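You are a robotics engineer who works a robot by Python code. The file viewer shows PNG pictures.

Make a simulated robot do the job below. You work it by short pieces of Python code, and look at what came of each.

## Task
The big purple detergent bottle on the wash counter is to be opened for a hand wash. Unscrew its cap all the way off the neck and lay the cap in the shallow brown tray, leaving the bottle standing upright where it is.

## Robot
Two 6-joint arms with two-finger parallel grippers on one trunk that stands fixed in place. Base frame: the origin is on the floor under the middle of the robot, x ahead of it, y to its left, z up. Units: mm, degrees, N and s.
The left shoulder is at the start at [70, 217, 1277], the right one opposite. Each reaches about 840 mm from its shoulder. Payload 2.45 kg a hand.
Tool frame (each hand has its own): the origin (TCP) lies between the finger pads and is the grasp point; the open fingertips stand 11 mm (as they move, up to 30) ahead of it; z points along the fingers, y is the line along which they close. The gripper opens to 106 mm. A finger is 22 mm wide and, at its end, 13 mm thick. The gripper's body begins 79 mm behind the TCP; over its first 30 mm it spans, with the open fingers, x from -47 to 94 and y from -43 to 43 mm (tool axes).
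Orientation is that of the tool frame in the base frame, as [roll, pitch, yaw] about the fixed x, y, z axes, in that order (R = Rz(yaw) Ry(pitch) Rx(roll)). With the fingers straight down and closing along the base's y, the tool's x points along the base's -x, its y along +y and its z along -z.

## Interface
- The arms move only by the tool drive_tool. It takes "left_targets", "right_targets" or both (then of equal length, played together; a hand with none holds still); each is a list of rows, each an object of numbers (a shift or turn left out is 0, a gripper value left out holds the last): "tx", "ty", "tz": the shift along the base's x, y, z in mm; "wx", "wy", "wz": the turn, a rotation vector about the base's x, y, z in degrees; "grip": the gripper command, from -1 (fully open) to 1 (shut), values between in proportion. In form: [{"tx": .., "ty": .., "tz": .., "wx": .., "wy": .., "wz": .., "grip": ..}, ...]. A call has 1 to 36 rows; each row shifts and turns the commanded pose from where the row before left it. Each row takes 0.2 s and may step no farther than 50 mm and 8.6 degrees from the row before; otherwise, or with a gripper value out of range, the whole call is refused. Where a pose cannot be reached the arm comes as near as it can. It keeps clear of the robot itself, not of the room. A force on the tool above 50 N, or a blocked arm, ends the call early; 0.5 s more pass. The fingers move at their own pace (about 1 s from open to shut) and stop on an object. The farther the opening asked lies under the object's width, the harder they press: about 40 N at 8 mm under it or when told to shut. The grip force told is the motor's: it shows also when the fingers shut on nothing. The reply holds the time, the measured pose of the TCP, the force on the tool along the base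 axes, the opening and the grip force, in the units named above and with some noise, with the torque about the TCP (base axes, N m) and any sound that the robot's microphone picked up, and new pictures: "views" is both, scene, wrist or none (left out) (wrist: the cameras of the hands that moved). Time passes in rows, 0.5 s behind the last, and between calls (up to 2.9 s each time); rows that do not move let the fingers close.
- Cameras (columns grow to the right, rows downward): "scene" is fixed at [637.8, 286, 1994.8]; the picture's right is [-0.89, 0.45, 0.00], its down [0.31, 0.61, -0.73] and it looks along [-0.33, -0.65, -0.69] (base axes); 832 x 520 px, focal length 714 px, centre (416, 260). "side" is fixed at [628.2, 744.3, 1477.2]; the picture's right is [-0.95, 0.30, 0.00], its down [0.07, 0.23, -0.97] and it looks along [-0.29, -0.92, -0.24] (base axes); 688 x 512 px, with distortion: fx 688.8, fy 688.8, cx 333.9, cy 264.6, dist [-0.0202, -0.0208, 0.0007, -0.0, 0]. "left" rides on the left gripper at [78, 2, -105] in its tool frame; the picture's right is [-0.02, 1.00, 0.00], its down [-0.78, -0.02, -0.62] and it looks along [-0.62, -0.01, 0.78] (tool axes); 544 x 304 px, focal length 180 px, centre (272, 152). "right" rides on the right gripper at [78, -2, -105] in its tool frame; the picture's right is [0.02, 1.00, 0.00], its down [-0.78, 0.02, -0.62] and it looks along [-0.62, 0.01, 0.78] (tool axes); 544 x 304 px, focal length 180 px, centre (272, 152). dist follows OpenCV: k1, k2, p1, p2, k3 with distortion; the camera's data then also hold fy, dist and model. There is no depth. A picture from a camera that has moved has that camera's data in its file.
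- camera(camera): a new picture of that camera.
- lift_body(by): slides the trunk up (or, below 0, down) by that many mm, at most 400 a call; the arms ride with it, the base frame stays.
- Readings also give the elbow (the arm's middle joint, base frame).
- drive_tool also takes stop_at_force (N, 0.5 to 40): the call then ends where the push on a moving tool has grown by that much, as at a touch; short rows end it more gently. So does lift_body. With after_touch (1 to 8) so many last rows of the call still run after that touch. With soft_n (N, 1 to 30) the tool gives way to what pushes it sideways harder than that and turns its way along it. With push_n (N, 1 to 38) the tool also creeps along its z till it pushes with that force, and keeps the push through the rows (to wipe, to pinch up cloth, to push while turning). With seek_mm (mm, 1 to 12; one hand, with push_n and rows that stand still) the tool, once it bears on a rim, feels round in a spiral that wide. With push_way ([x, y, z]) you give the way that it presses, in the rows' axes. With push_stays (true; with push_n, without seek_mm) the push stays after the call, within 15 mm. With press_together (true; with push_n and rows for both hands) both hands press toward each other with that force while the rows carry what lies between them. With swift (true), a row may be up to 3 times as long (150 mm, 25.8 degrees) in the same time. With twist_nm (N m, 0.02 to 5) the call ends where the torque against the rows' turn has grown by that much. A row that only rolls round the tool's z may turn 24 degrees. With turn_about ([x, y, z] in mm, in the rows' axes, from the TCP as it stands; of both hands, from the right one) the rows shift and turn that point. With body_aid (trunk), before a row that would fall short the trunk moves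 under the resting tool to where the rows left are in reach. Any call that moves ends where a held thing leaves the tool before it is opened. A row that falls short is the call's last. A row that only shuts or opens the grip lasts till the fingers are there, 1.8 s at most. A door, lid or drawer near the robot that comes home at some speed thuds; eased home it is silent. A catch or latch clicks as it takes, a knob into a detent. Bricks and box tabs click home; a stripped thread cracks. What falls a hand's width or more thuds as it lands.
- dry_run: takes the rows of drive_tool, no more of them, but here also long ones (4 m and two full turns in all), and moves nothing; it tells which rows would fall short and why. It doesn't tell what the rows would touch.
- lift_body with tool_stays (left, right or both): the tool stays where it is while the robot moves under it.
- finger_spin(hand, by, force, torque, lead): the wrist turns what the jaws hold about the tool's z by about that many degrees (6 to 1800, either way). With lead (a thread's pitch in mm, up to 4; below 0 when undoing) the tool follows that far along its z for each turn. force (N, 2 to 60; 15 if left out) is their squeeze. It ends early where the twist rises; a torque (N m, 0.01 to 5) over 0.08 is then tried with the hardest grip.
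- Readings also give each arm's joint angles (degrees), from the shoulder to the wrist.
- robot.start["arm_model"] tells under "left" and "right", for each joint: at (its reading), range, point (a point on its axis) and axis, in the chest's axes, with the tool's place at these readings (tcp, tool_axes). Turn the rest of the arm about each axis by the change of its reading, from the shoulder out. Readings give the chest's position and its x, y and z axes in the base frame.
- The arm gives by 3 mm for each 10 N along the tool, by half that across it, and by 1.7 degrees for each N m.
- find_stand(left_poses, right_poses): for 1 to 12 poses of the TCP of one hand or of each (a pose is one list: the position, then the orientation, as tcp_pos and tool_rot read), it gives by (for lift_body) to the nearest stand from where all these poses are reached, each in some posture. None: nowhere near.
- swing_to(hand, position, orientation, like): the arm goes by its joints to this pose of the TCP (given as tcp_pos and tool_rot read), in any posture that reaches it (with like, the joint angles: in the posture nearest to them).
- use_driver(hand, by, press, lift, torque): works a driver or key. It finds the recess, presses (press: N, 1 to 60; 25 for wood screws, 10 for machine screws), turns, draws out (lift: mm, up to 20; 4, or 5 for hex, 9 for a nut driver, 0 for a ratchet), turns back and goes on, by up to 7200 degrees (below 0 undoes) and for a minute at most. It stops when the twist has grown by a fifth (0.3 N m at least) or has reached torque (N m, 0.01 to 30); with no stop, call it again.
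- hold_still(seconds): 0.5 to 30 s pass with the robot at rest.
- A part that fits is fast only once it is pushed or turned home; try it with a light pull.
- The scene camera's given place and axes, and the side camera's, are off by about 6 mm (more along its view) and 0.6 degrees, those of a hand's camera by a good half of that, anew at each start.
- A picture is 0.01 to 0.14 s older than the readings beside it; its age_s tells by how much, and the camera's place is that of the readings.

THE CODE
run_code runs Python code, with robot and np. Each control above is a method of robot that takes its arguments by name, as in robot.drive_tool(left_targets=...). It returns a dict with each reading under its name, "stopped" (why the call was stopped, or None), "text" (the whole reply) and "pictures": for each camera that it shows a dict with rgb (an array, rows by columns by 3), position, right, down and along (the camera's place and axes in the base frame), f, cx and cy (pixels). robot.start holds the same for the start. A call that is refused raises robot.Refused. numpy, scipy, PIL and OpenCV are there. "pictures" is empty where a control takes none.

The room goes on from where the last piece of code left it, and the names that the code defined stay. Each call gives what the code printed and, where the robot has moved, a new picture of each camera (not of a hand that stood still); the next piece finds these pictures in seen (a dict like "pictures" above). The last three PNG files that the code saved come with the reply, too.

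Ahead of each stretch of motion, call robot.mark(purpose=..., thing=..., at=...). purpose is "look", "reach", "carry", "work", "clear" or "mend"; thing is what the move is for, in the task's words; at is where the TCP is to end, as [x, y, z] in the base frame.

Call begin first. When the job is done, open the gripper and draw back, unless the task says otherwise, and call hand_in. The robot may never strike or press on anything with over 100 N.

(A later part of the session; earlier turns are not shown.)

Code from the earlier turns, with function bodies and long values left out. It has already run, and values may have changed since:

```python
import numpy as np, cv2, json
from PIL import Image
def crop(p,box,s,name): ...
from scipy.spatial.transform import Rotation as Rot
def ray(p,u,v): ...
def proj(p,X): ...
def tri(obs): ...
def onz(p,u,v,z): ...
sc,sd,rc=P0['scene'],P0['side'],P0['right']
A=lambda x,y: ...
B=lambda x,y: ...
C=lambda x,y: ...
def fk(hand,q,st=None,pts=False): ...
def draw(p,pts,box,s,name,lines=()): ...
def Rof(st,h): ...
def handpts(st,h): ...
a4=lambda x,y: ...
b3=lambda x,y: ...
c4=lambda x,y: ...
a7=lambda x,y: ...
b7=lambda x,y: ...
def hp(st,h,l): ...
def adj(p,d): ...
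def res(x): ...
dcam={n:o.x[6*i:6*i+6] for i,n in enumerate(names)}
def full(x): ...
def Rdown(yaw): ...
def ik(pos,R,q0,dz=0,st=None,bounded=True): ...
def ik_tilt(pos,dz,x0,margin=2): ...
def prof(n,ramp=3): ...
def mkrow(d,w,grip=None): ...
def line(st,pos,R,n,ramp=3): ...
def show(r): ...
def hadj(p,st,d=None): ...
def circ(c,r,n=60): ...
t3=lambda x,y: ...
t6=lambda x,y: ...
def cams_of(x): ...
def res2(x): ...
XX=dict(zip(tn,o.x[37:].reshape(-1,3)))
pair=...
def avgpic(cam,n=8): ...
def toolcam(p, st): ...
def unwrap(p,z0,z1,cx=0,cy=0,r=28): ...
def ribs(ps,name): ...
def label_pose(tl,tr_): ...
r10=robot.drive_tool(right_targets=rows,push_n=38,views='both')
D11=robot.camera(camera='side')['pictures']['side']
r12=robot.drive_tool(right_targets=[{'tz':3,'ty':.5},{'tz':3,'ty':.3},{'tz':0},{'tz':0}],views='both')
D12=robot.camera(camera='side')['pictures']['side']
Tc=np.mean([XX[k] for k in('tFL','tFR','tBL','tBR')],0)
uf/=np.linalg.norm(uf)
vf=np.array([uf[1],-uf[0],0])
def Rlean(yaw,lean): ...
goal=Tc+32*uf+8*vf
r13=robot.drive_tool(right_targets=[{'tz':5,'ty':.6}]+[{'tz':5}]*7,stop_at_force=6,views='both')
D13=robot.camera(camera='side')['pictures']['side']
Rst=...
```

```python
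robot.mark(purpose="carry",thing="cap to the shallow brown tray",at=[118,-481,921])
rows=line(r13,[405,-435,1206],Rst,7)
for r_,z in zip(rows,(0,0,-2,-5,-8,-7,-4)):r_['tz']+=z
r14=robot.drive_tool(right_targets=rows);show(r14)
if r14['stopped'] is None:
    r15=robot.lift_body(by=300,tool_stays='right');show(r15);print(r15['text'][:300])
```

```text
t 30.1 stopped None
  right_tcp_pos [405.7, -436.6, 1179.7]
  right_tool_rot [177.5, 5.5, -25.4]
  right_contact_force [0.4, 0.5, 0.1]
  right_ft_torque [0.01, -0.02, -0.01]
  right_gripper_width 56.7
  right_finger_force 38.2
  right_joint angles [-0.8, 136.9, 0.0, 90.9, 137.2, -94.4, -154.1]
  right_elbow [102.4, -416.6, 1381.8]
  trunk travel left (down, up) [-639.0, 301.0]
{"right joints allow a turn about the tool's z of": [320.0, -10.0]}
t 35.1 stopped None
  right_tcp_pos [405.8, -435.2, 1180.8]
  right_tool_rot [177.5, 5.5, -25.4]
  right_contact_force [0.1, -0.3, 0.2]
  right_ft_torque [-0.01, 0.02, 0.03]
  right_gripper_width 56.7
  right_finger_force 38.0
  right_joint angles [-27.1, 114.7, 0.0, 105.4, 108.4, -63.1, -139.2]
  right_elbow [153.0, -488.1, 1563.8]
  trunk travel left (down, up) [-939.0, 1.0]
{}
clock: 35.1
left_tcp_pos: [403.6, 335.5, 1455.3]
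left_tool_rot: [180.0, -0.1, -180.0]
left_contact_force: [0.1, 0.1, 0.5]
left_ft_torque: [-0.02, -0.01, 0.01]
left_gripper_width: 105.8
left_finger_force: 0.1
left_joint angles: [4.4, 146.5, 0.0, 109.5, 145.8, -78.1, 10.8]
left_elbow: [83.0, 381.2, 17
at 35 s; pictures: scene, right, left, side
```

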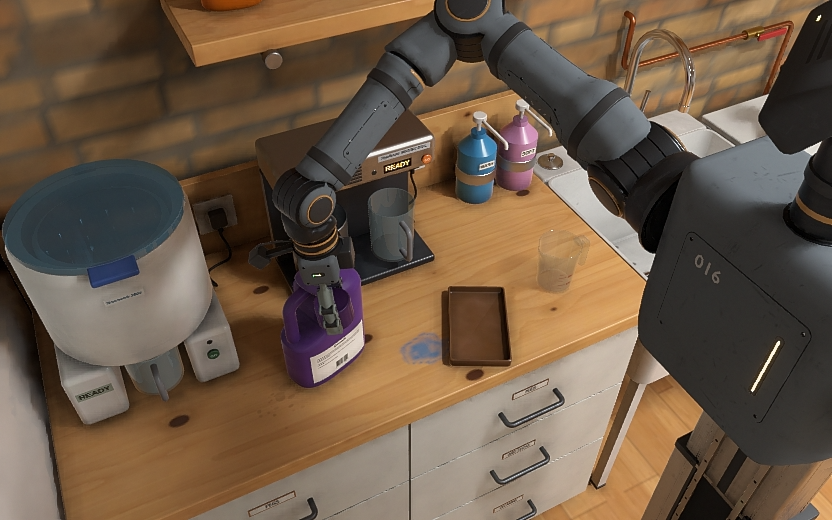

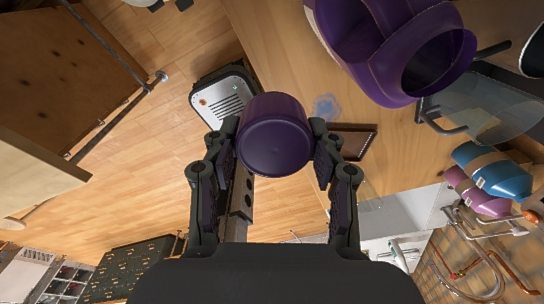

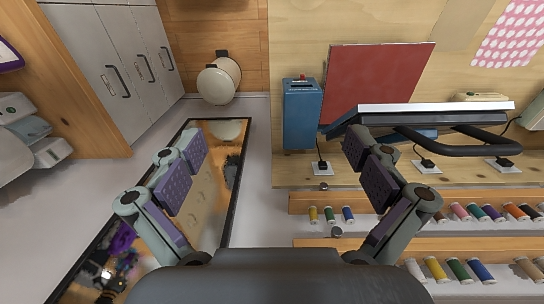

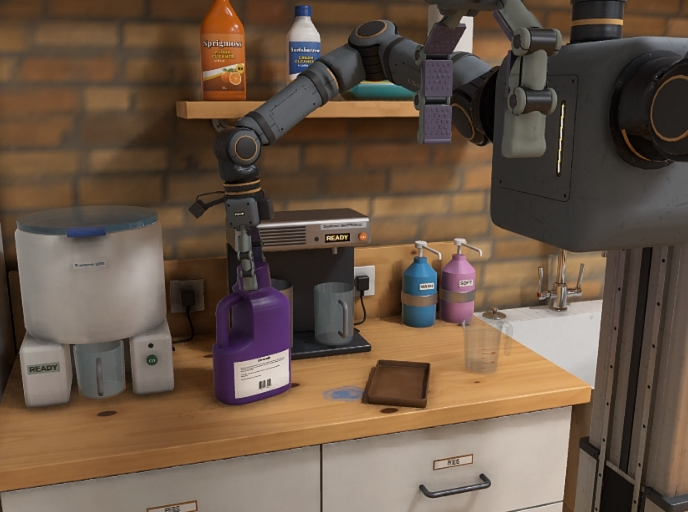

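```python
for r_ in(r10,r13,r14,r15):print(np.array(r_['right_tcp_pos'])-fk('right',r_['right_joint angles'],r_)[0])
print(r15['chest position'],r15['chest axes'])
q15=np.array(r15['right_joint angles'])
def Rl(yaw,lean,az):
    a=np.radians(az);return Rot.from_rotvec(np.array([-np.sin(a),np.cos(a),0])*lean,degrees=True).as_matrix()@Rdown(yaw)
def place_tcp(R,goal):
    z=R[:,2];h=-np.r_[z[:2],0];h/=np.linalg.norm(h);e=h-z*(h@z);e/=np.linalg.norm(e)
    return np.r_[goal[:2],879]+28*h-(36*z+28*e)
def caplow(p,R):
    t=np.linspace(0,2*np.pi,36);X=np.c_[28*np.cos(t),28*np.sin(t),36+0*t]@R.T+p;return X
goal=Tc+35*uf+8*vf
for lean in(16,17,18):
  for az in(5,15):
    R=Rl(-5,lean,az);p=place_tcp(R,goal);print(lean,az,p,ik(p,R,[-64,72,0,103,54,-45,-160],0,r15,bounded=False))
Rp=Rl(-5,17,12);pp=place_tcp(Rp,goal);qp=ik(pp,Rp,[-64,72,0,103,54,-45,-160],0,r15)[0]
for off,lean in(([22,8,24],20),([25,8,24],21),([18,8,24],22)):
    print(off,lean,ik(pp+off,Rl(-5,lean,12),[-60,72,0,103,54,-45,-160],0,r15,bounded=False))
Rq=Rl(-5,21,12);pq=pp+[25,8,24];qq=ik(pq,Rq,[-60,72,0,103,54,-45,-160],0,r15)[0]
def jrows(qs,st):
    ps=[fk('right',q,st) for q in qs]
    return [mkrow(b[0]-a[0],Rot.from_matrix(b[1]@a[1].T).as_rotvec(degrees=True)) for a,b in zip(ps,ps[1:])],ps
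qs=[q15+(qq-q15)*s for s in np.r_[0,np.cumsum(prof(14))]]+[qq+(qp-qq)*s for s in(.25,.5,.75,1)]
rows,ps=jrows(qs,r15)
for q,(p,R) in zip(qs,ps):
    X=caplow(p,R);print(q,p,'lean',round(np.degrees(np.arccos(-R[2,2])),1),'low',X[:,2].min().round(1),'vmax',((X-Tc)@vf).max().round(1))
print(robot.dry_run(right_targets=rows)['text'])
```

```text
[ 2.7 -2.3 -2. ]
[ 2.  -0.4 -1.1]
[ 2.1 -1.  -1.3]
[ 2.5 -1.   0.4]
[2.0, 0.1, 1465.3] [[1.0, 0.0, -0.0023], [0.0, 1.0, 0.0004], [0.0023, -0.0004, 1.0]]
16 5 [ 118.8 -479.6  921.3] (array([ -66.6,   82.6,    0. ,  101.8,   67.3,  -42.6, -155.8]), np.float64(4.240235196759828e-13))
16 15 [ 118.5 -477.8  921.3] (array([ -65.7,   80.5,    0. ,  103.8,   60.2,  -45.3, -150.7]), np.float64(4.87020905631371e-12))
17 5 [ 119.6 -479.6  921.6] (array([ -63.4,   79.1,    0. ,  101.4,   66.2,  -47.1, -157.9]), np.float64(9.063506626712987e-13))
17 15 [ 119.2 -477.6  921.6] (array([ -62.9,   77.4,    0. ,  103.5,   59.4,  -49.4, -152.9]), np.float64(2.939425872611918e-12))
18 5 [ 120.3 -479.5  921.9] (array([ -60.8,   76.4,    0. ,  101. ,   65.3,  -50.9, -159.6]), np.float64(3.3998561212363145e-13))
18 15 [ 119.9 -477.4  921.9] (array([ -60.5,   74.9,    0. ,  103.2,   58.6,  -52.9, -154.5]), np.float64(2.7046519689541704e-13))
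[22, 8, 24] 20 (array([ -65.5,   90. ,    0. ,  105.8,   69.2,  -48. , -148.8]), np.float64(0.43720674393008785))
[25, 8, 24] 21 (array([ -57.4,   79.5,    0. ,  105.1,   64.5,  -58.6, -153.9]), np.float64(3.3311596128621196e-10))
[18, 8, 24] 22 (array([ -58.2,   79.7,    0. ,  105.3,   64.5,  -59. , -153.6]), np.float64(3.60829744968954e-10))
[ -27.1  114.7    0.   105.4  108.4  -63.1 -139.2] [ 403.3 -434.2 1180.4] lean 5.9 low 1141.7 vmax 272.6
[ -27.9  113.7    0.   105.4  107.2  -63.  -139.6] [ 398.9 -436.3 1172.1] lean 6.4 low 1133.2 vmax 269.4
[ -29.6  111.8    0.   105.4  104.7  -62.7 -140.4] [ 389.6 -440.3 1155.6] lean 7.2 low 1116.3 vmax 262.6
[ -32.2  108.8    0.   105.4  101.1  -62.4 -141.6] [ 374.3 -445.9 1131.3] lean 8.5 low 1091.6 vmax 251.0
[ -34.7  105.9    0.   105.3   97.4  -62.  -142.9] [ 357.4 -450.9 1107.7] lean 9.7 low 1067.5 vmax 237.7
[ -37.2  103.     0.   105.3   93.8  -61.6 -144.1] [ 339.  -455.3 1084.9] lean 11.0 low 1044.2 vmax 222.9
[ -39.7  100.     0.   105.3   90.1  -61.2 -145.3] [ 319.1 -459.2 1063.1] lean 12.2 low 1021.9 vmax 206.4
[ -42.3   97.1    0.   105.3   86.5  -60.9 -146.5] [ 297.8 -462.5 1042.3] lean 13.5 low 1000.7 vmax 188.4
[ -44.8   94.2    0.   105.2   82.8  -60.5 -147.8] [ 275.1 -465.2 1022.6] lean 14.7 low 980.7 vmax 168.9
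[ -47.3   91.2    0.   105.2   79.1  -60.1 -149. ] [ 251.2 -467.3 1004.3] lean 15.9 low 962.0 vmax 148.1
[ -49.8   88.3    0.   105.2   75.5  -59.8 -150.2] [ 226.  -468.8  987.3] lean 17.2 low 944.7 vmax 126.0
[ -52.4   85.4    0.   105.2   71.8  -59.4 -151.4] [ 199.8 -469.8  971.8] lean 18.4 low 928.8 vmax 102.6
[ -54.9   82.4    0.   105.2   68.2  -59.  -152.7] [ 172.5 -470.3  957.9] lean 19.7 low 914.6 vmax 78.0
[ -56.6   80.5    0.   105.1   65.7  -58.8 -153.5] [ 153.8 -470.3  949.5] lean 20.6 low 906.0 vmax 61.0
[ -57.4   79.5    0.   105.1   64.5  -58.6 -153.9] [ 144.3 -470.2  945.6] lean 21.0 low 902.0 vmax 52.4
[ -58.8   79.1    0.   104.6   63.7  -56.2 -154. ] [ 138.4 -472.1  939.1] lean 20.0 low 895.7 vmax 48.6
[ -60.2   78.7    0.   104.    63.   -53.7 -154.1] [ 132.3 -474.1  932.9] lean 19.0 low 889.8 vmax 44.6
[ -61.6   78.3    0.   103.4   62.2  -51.2 -154.2] [ 125.9 -476.1  927.1] lean 18.0 low 884.2 vmax 40.5
[ -63.    77.9    0.   102.9   61.4  -48.8 -154.4] [ 119.3 -478.2  921.6] lean 17.0 low 879.0 vmax 36.2
every row is in reach
at 35 s; pictures: scene, side
```

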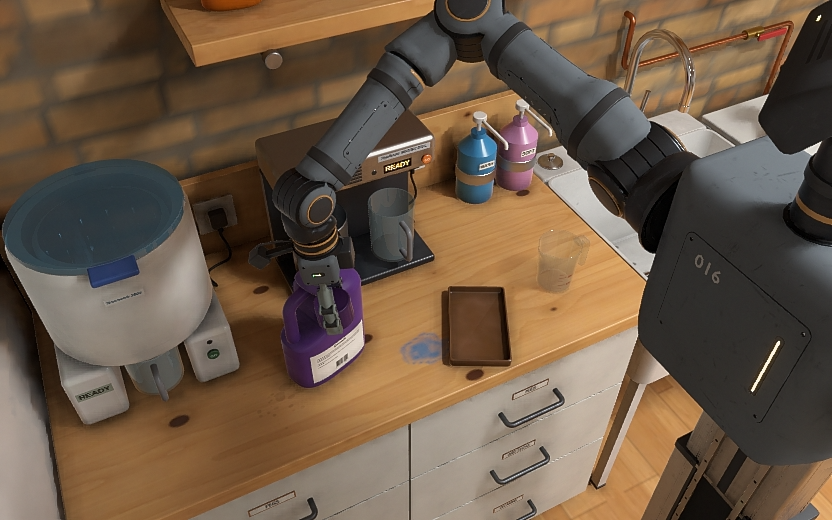

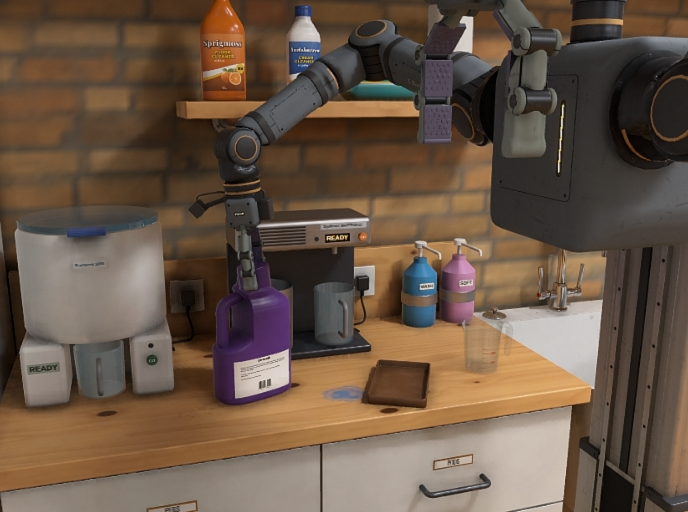

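```python
from scipy.spatial import cKDTree
t=np.linspace(0,2*np.pi,120);Rb=Rot.from_euler('z',17,degrees=True).as_matrix()
se=lambda a,b:np.c_[a*np.sign(np.cos(t))*abs(np.cos(t))**.6,b*np.sign(np.sin(t))*abs(np.sin(t))**.6]
Bp=np.vstack([np.c_[se(np.interp(z,[1075,1100,1130],[90,75,30]),np.interp(z,[1075,1130],[48,28])),0*t+z] for z in np.arange(880,1131,5)])@Rb.T+[387,-572,0]
kd=cKDTree(Bp)
def box(x,y,z): return np.array(np.meshgrid(np.linspace(*x,6),np.linspace(*y,6),np.linspace(*z,6))).reshape(3,-1).T
HP=np.vstack([box((-47,47),(-48,48),(-260,-79)),box((70,118),(-22,22),(-145,-92)),box((-16,16),(-55,55),(-79,30)),box((-28,28),(-28,28),(0,36))])
Rq=Rl(-5,22,12);pq=pp+[27,9,30];qq,e=ik(pq,Rq,[-60,72,0,103,54,-45,-160],0,r15);print(qq,e)
ss=np.r_[0,np.cumsum(prof(16))]
qs=[q15+(qq-q15)*s+np.array([0,0,0,4.5,0,0,-8])*np.sin(np.pi*s) for s in ss]+[qq+(qp-qq)*s for s in(.25,.5,.75,1)]
rows,ps=jrows(qs,r15)
for q,(p,R) in zip(qs,ps):
    X=caplow(p,R);print(q,p,'low',X[:,2].min().round(1),'vmax',((X-Tc)@vf).max().round(1),'bottle',kd.query(HP@R.T+p)[0].min().round(0))
print(robot.dry_run(right_targets=rows)['text'])
```

```text
[ -58.    81.9    0.   105.8   66.3  -58.8 -152.9] 6.613638624340709e-12
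[ -27.1  114.7    0.   105.4  108.4  -63.1 -139.2] [ 403.3 -434.2 1180.4] low 1141.7 vmax 272.6 bottle 55.0
[ -27.8  113.9    0.   105.7  107.4  -63.  -140.1] [ 398.3 -433.7 1172.9] low 1134.0 vmax 267.6 bottle 53.0
[ -29.3  112.4    0.   106.4  105.4  -62.8 -142. ] [ 388.1 -432.7 1158.3] low 1118.9 vmax 257.4 bottle 50.0
[ -31.5  110.     0.   107.4  102.4  -62.5 -144.6] [ 372.2 -430.8 1137.2] low 1097.3 vmax 241.7 bottle 48.0
[ -33.7  107.7    0.   108.3   99.4  -62.2 -147.1] [ 356.  -429.  1117.2] low 1076.8 vmax 225.5 bottle 46.0
[ -35.9  105.3    0.   109.    96.4  -61.9 -149.4] [ 339.5 -427.5 1098.2] low 1057.4 vmax 209.5 bottle 50.0
[ -38.1  103.     0.   109.6   93.4  -61.6 -151.3] [ 322.8 -426.7 1080.2] low 1039.0 vmax 193.7 bottle 54.0
[ -40.3  100.6    0.   109.9   90.4  -61.2 -152.9] [ 305.9 -426.9 1063.1] low 1021.5 vmax 178.2 bottle 57.0
[ -42.5   98.3    0.   110.1   87.3  -60.9 -154. ] [ 288.8 -428.3 1046.7] low 1004.9 vmax 163.1 bottle 60.0
[ -44.7   96.     0.   110.    84.3  -60.6 -154.8] [ 271.3 -430.9 1031. ] low 988.9 vmax 148.4 bottle 58.0
[ -46.9   93.6    0.   109.7   81.3  -60.3 -155.2] [ 253.2 -434.9 1015.9] low 973.5 vmax 133.8 bottle 58.0
[ -49.2   91.3    0.   109.2   78.3  -60.  -155.2] [ 234.3 -440.1 1001.4] low 958.8 vmax 119.1 bottle 58.0
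[ -51.4   88.9    0.   108.5   75.3  -59.7 -154.9] [ 214.3 -446.4  987.6] low 944.7 vmax 104.0 bottle 56.0
[ -53.6   86.6    0.   107.7   72.3  -59.4 -154.4] [ 193.  -453.6  974.6] low 931.4 vmax 88.1 bottle 55.0
[ -55.8   84.2    0.   106.7   69.3  -59.1 -153.7] [ 170.4 -461.3  962.6] low 919.0 vmax 71.2 bottle 53.0
[ -57.2   82.7    0.   106.1   67.3  -58.9 -153.1] [ 154.5 -466.6  955.1] low 911.4 vmax 59.3 bottle 54.0
[ -58.    81.9    0.   105.8   66.3  -58.8 -152.9] [ 146.3 -469.2  951.6] low 907.8 vmax 53.1 bottle 54.0
[ -59.2   80.9    0.   105.    65.1  -56.3 -153.2] [ 140.1 -471.3  943.5] low 899.9 vmax 49.3 bottle 55.0
[ -60.5   79.9    0.   104.3   63.9  -53.8 -153.6] [ 133.6 -473.6  935.7] low 892.5 vmax 45.3 bottle 57.0
[ -61.7   78.9    0.   103.6   62.6  -51.3 -154. ] [ 126.6 -475.9  928.4] low 885.5 vmax 40.9 bottle 59.0
[ -63.    77.9    0.   102.9   61.4  -48.8 -154.4] [ 119.3 -478.2  921.6] low 879.0 vmax 36.2 bottle 63.0
every row is in reach
at 35 s; pictures: scene, side
```

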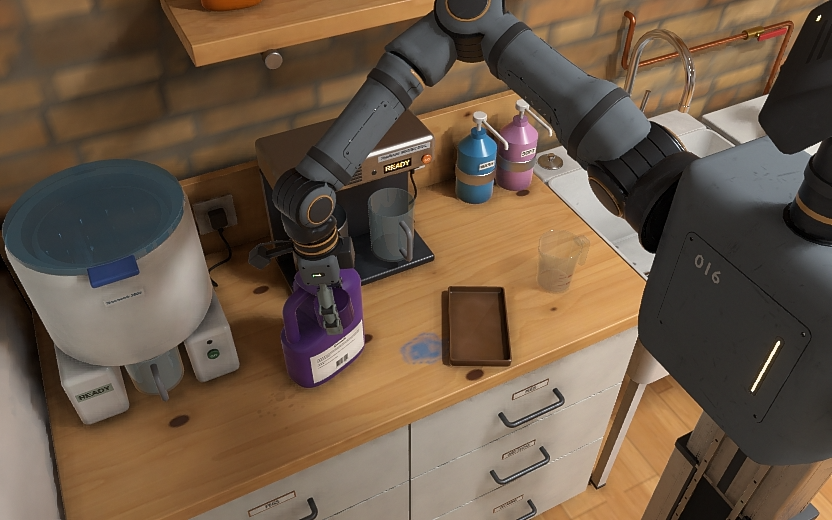

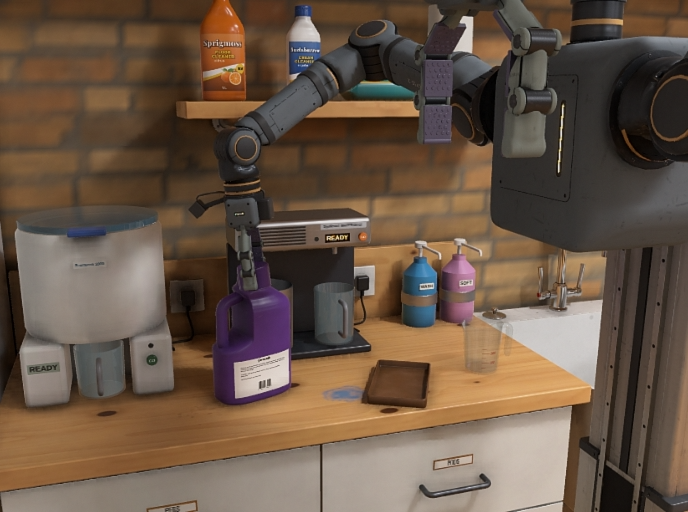

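```python
robot.mark(purpose="carry",thing="cap to the shallow brown tray",at=[119,-478,921])
r16=robot.drive_tool(right_targets=rows[:16],views='both');show(r16)
def capcirc(st):
    t=np.linspace(0,2*np.pi,50);R=Rof(st,'right');p=np.array(st['right_tcp_pos'])
    return [np.c_[28*np.cos(t),28*np.sin(t),z+0*t]@R.T+p for z in(-2.5,36)]
rim=np.array([XX[k] for k in('tFL','tFR','tBR','tBL','tFL')]);gc=circ(np.r_[goal[:2],879],28)
draw(hadj(r16['pictures']['right'],r16),[],(100,30,460,270),4,'a.png',[rim,gc]+capcirc(r16))
D16=robot.camera(camera='side')['pictures']['side']
draw(adj(D16,dcam['side']),[],(320,320,450,420),8,'b.png',[rim,gc]+capcirc(r16))
```

```text
t 38.9 stopped None
  right_tcp_pos [148.7, -471.5, 949.9]
  right_tool_rot [173.5, 21.0, -6.1]
  right_contact_force [0.7, -0.5, -0.4]
  right_ft_torque [0.0, 0.0, -0.01]
  right_gripper_width 56.7
  right_finger_force 37.9
  right_joint angles [-57.1, 80.5, 0.0, 105.5, 65.5, -59.5, -153.6]
  right_elbow [49.8, -510.5, 1416.2]
  trunk travel left (down, up) [-939.0, 1.0]
{"right joints allow a turn about the tool's z of": [320.0, -20.0]}
at 39 s; pictures: scene, right, side, a.png, b.png
```

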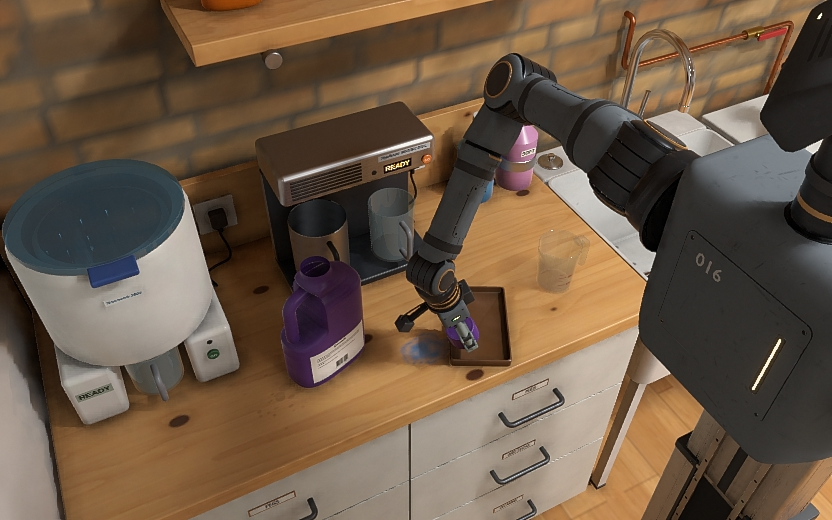

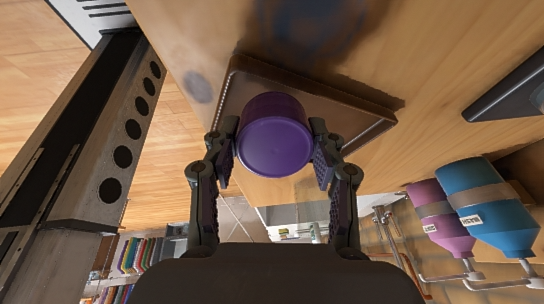

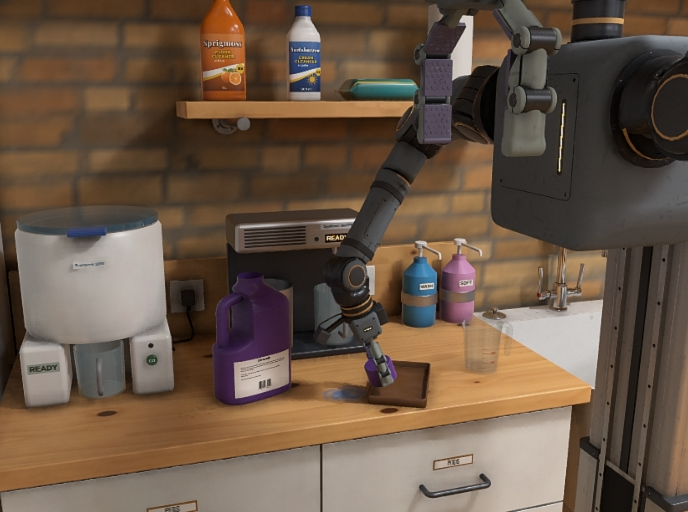

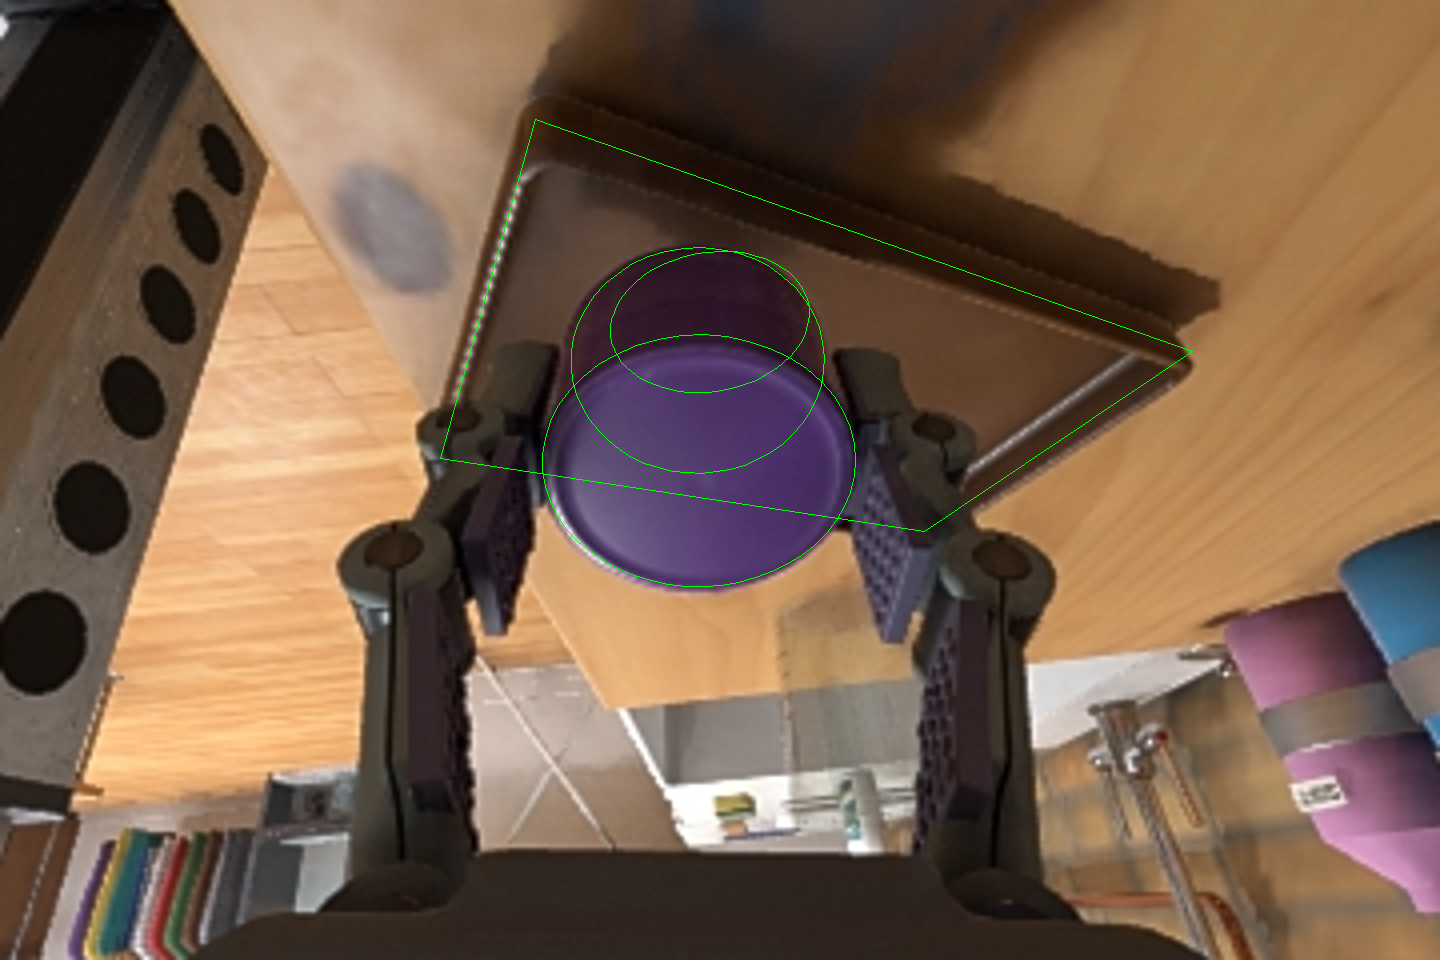

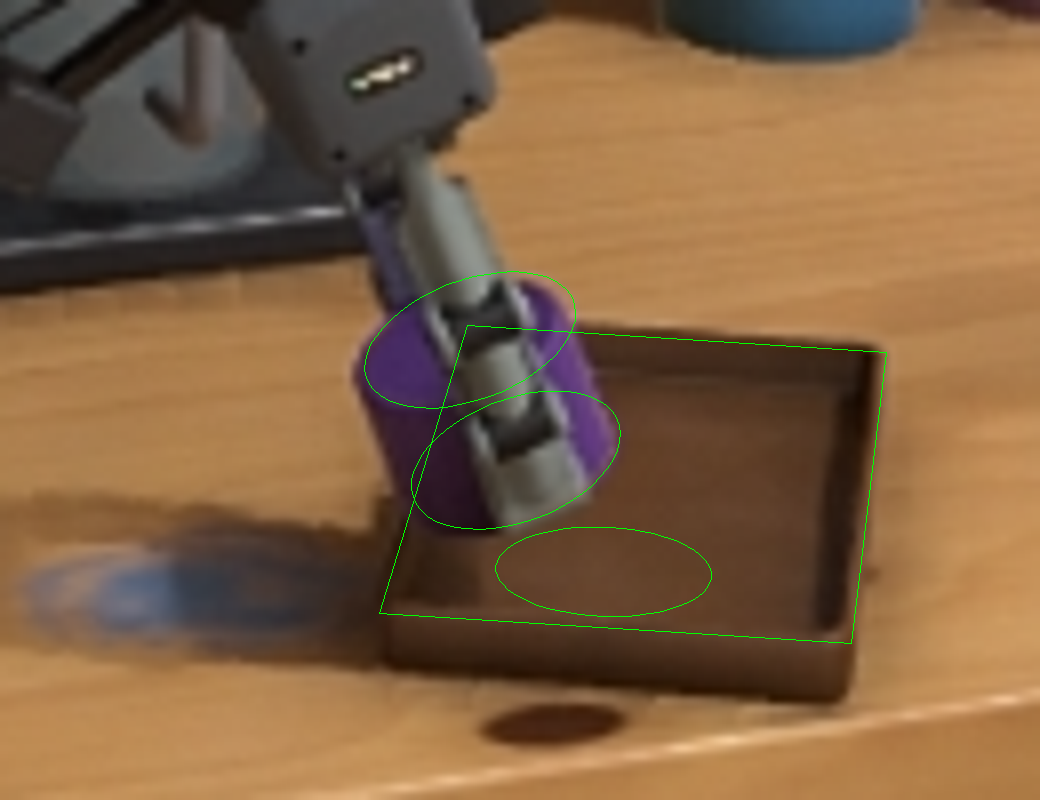

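```python
Rp2=Rl(-5,17.5,12)
rows=line(r16,pp+[1.5,0,5],Rp2,5,1)+[{'tz':-2.5}]*4
print(ik(pp+[-1,1,5],Rp2,qp,0,r15,bounded=False))
dr=robot.dry_run(right_targets=rows)['text'];print(dr)
if dr.startswith('every row'):
    robot.mark(purpose="carry",thing="cap to the shallow brown tray",at=[120.8,-478.2,921])
    r17=robot.drive_tool(right_targets=rows,stop_at_force=2.5,views='both');show(r17)
    draw(hadj(r17['pictures']['right'],r17),[],(100,0,460,240),4,'a.png')
    D17=robot.camera(camera='side')['pictures']['side']
    draw(adj(D17,dcam['side']),[],(320,320,450,420),8,'b.png')
    print('low',caplow(np.array(r17['right_tcp_pos']),Rof(r17,'right'))[:,2].min())
```

```text
(array([ -67.2,   84.2,    0. ,  103.9,   64. ,  -44.5, -150.5]), np.float64(3.6093799240564463e-13))
every row is in reach
t 41.7 stopped stopped in row 9 (right hand): the force on the tool changed by as much as was asked; the commanded pose now lies on the row's line, as far along as the tool got
  right_tcp_pos [121.7, -477.3, 925.0]
  right_tool_rot [174.5, 16.7, -5.7]
  right_contact_force [-0.2, 0.3, 2.1]
  right_ft_torque [0.04, 0.03, -0.03]
  right_gripper_width 56.7
  right_finger_force 38.7
  right_joint angles [-63.6, 79.0, 0.0, 103.7, 61.0, -48.9, -152.8]
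  right_elbow [34.0, -509.5, 1413.2]
  trunk travel left (down, up) [-939.0, 1.0]
{"right joints allow a turn about the tool's z of": [320.0, -20.0], 'stopped in row 9 (right hand)': "the force on the tool changed by as much as was asked; the commanded pose now lies on the row's line, as far along as the tool got"}
low 882.240896875417
at 42 s; pictures: scene, right, side, a.png, b.png
```

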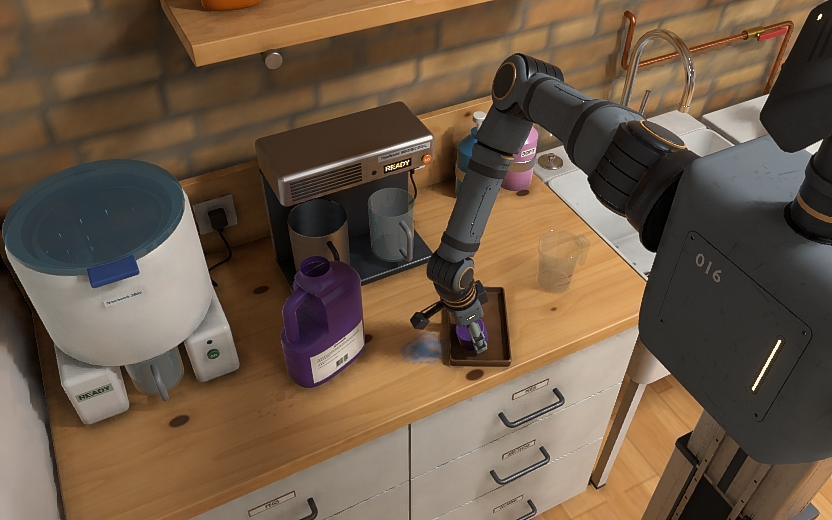

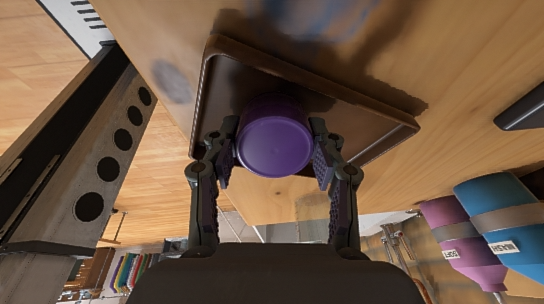

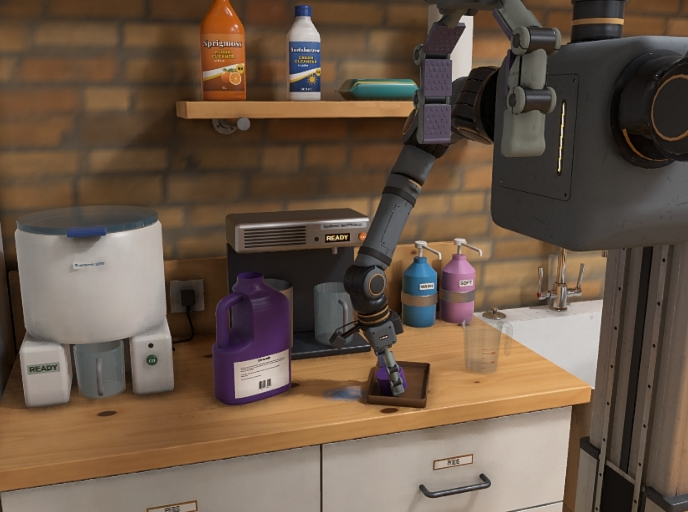

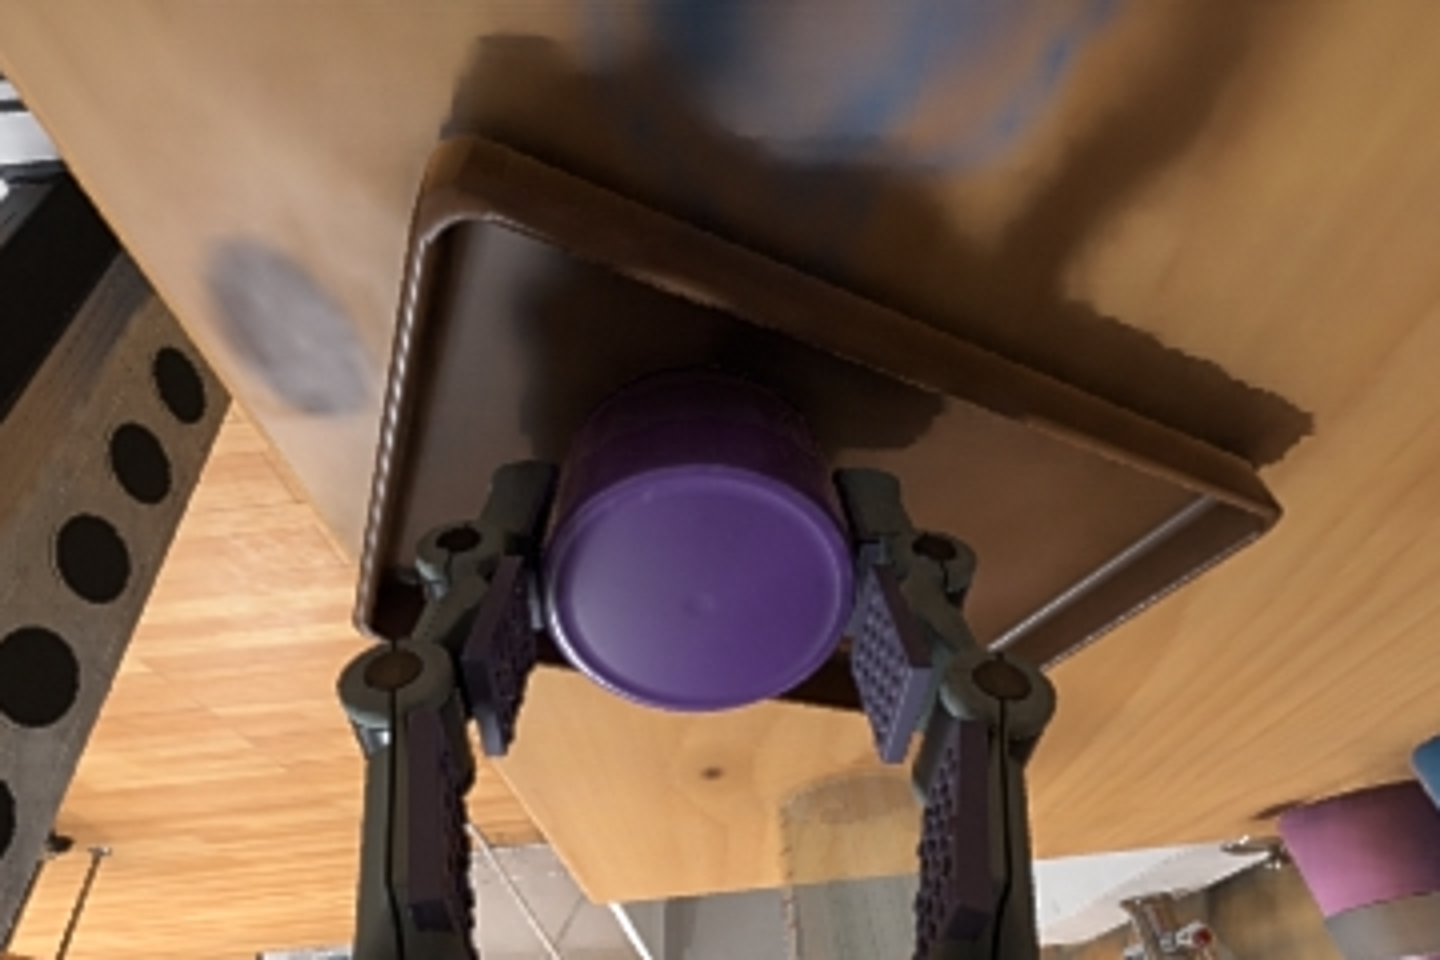

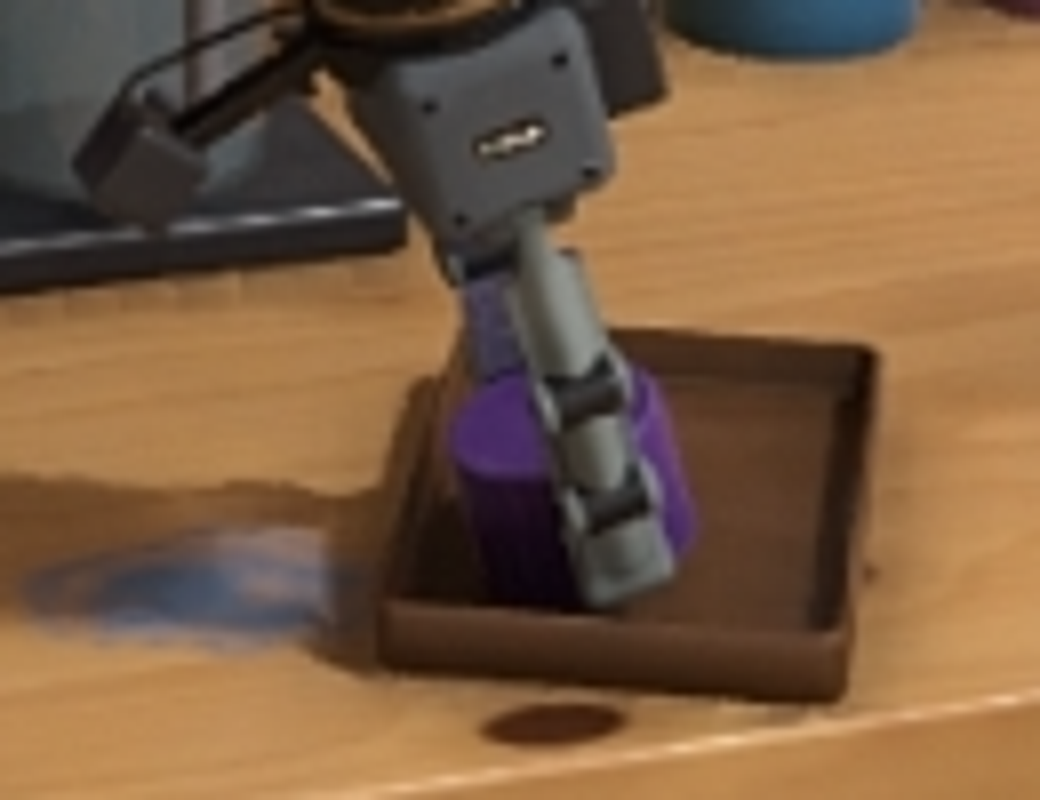

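```python
q17=np.array(r17['right_joint angles']);p17,R17=fk('right',q17,r17)
tx_,tz_=R17[:,0],R17[:,2]
Ra=R17@Rot.from_euler('y',-6,degrees=True).as_matrix();print('lean',np.degrees(np.arccos(-Ra[2,2])))
qa,e=ik(p17-55*tz_+30*tx_,Ra,q17,0,r17);print(qa,e)
qb=np.array([-42,84,0,113,66,-72,-156.])
from scipy.interpolate import PchipInterpolator
f=PchipInterpolator([0,.45,1],[q17,qa,qb]);qs=f(np.r_[0,np.cumsum(prof(9))])
rows,ps=jrows(qs,r17)
off=np.array(r17['right_tcp_pos'])-p17
FP=np.vstack([box((-11,11),(38,51),(-30,25.5)),box((-11,11),(-51,-38),(-30,25.5))])
cc=np.array([111,-479.5])
for q,(p,R) in zip(qs,ps):
    X=FP@R.T+p+off;dc=np.hypot(np.maximum(np.linalg.norm(X[:,:2]-cc,axis=1)-28,0),np.maximum(X[:,2]-921,0)).min()
    print(q,p+off,'tip z',X[:,2].min().round(1),'vmax',((X[X[:,2]<897]-Tc)@vf).max(initial=-99).round(1),'umax',((X[X[:,2]<897]-Tc)@uf).max(initial=-99).round(1),'cap',dc.round(1),'bottle',kd.query(HP@R.T+p+off)[0].min().round(0))
print(robot.dry_run(right_targets=rows)['text'])
```

```text
lean 23.181600333982516
[ -59.    90.     0.   104.4   75.9  -56.6 -154.4] 1.2273582628616224
[ -63.6   79.     0.   103.7   61.   -48.9 -152.8] [ 121.7 -477.3  925. ] tip z 892.8 vmax 7.6 umax 89.8 cap 8.0 bottle 63.0
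[ -63.5   80.9    0.   103.7   63.6  -49.5 -153. ] [ 125.7 -477.5  930. ] tip z 897.8 vmax -99.0 umax -99.0 cap 8.0 bottle 58.0
[ -62.9   84.3    0.   103.8   68.3  -50.9 -153.3] [ 135.6 -477.4  940.2] tip z 908.1 vmax -99.0 umax -99.0 cap 8.3 bottle 50.0
[ -61.3   88.2    0.   104.    73.5  -53.3 -153.9] [ 152.1 -476.4  955. ] tip z 922.9 vmax -99.0 umax -99.0 cap 21.1 bottle 41.0
[ -59.3   89.9    0.   104.3   75.8  -56.2 -154.3] [ 165.4 -476.1  966.9] tip z 934.4 vmax -99.0 umax -99.0 cap 35.6 bottle 37.0
[ -56.6   89.9    0.   105.1   75.6  -59.4 -154.8] [ 177.8 -474.2  976.5] tip z 943.8 vmax -99.0 umax -99.0 cap 48.8 bottle 38.0
[ -52.7   89.2    0.   107.1   74.3  -63.1 -155.2] [ 197.3 -466.7  989.1] tip z 956.4 vmax -99.0 umax -99.0 cap 67.9 bottle 46.0
[ -47.7   87.4    0.   109.8   71.3  -67.3 -155.6] [ 221.7 -456.4 1003.4] tip z 970.7 vmax -99.0 umax -99.0 cap 94.1 bottle 56.0
[ -44.    85.3    0.   111.9   68.   -70.4 -155.9] [ 240.3 -449.2 1013.5] tip z 980.3 vmax -99.0 umax -99.0 cap 115.3 bottle 59.0
[ -42.   84.    0.  113.   66.  -72. -156.] [ 250.4 -445.6 1018.5] tip z 985.0 vmax -99.0 umax -99.0 cap 127.0 bottle 62.0
every row is in reach
at 42 s; pictures: scene, side
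```

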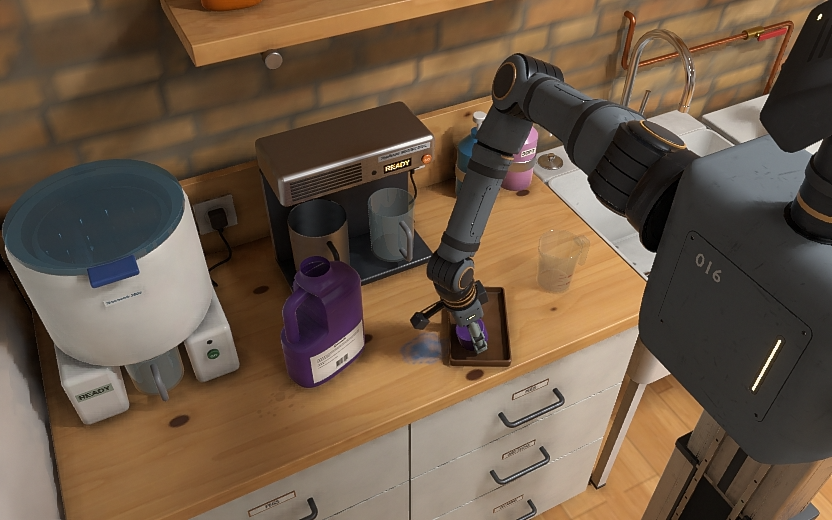

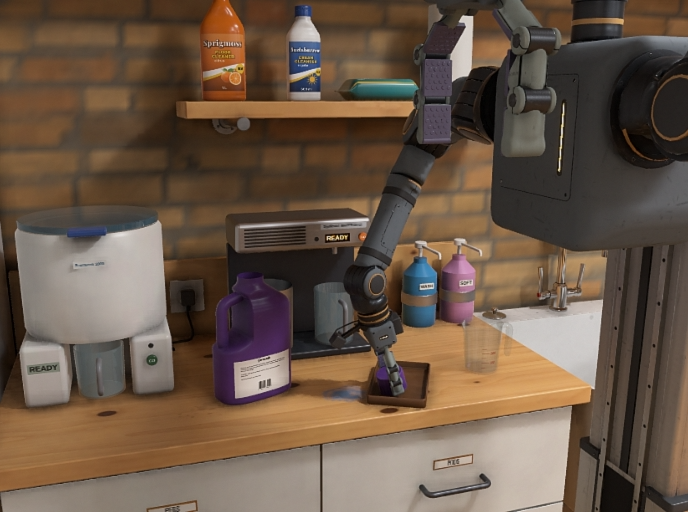

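```python
qa=np.array([-57,84,0,105.3,68,-59,-154.5]);qb=np.array([-42,84,0,116,64,-72,-156.])
f=PchipInterpolator([0,.45,1],[q17,qa,qb]);qs=f(np.r_[0,np.cumsum(prof(9))])
rows,ps=jrows(qs,r17);ok=True
for q,(p,R) in zip(qs,ps):
    X=FP@R.T+p+off;dc=np.hypot(np.maximum(np.linalg.norm(X[:,:2]-cc,axis=1)-28,0),np.maximum(X[:,2]-921,0)).min();db=kd.query(HP@R.T+p+off)[0].min()
    print(p+off,X[:,2].min().round(1),dc.round(1),db.round());ok&=dc>5 and db>35 and X[:,2].min()>892
rows[4]['grip']=-1
dr=robot.dry_run(right_targets=rows)['text'];print(dr,ok)
if ok and dr.startswith('every row'):
    robot.mark(purpose="clear",thing="cap in the shallow brown tray",at=[float(v) for v in(ps[-1][0]+off).round()])
    r18=robot.drive_tool(right_targets=[{'grip':-0.42}]+rows,views='both');show(r18)
    SE=avgpic('scene',3);DE=avgpic('side',3)
    pair([sc,SE],(265,225,530,400),3,'a.png');pair([sd,DE],(195,240,450,420),3,'b.png')
    Image.fromarray(np.clip(abs(SE['rgbf']-sc['rgb'])*3,0,255).astype(np.uint8)).save('c.png')
```

```text
[ 121.7 -477.3  925. ] 892.8 8.0 63.0
[ 124.5 -478.   928.4] 896.0 8.4 60.0
[ 131.9 -478.6  935.6] 903.0 9.6 54.0
[ 145.7 -478.   947.1] 914.2 14.3 48.0
[ 160.1 -476.3  957.9] 924.7 25.9 46.0
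[ 176.1 -471.1  968.4] 935.2 41.7 49.0
[ 197.7 -459.5  982.3] 949.5 62.7 60.0
[ 223.7 -445.  1000. ] 967.4 93.4 69.0
[ 243.1 -435.3 1014.2] 981.4 119.0 74.0
[ 253.3 -430.9 1022.1] 989.0 133.2 76.0
every row is in reach True
t 44.7 stopped None
  right_tcp_pos [253.6, -430.7, 1020.8]
  right_tool_rot [173.4, 15.2, 6.8]
  right_contact_force [0.1, -0.5, 0.3]
  right_ft_torque [0.02, -0.01, -0.01]
  right_gripper_width 105.7
  right_finger_force 0.2
  right_joint angles [-42.0, 83.8, 0.0, 116.0, 64.0, -72.0, -156.0]
  right_elbow [71.1, -512.9, 1424.4]
  trunk travel left (down, up) [-939.0, 1.0]
{"right joints allow a turn about the tool's z of": [330.0, -20.0]}
at 45 s; pictures: scene, right, side, a.png, b.png, c.png
```

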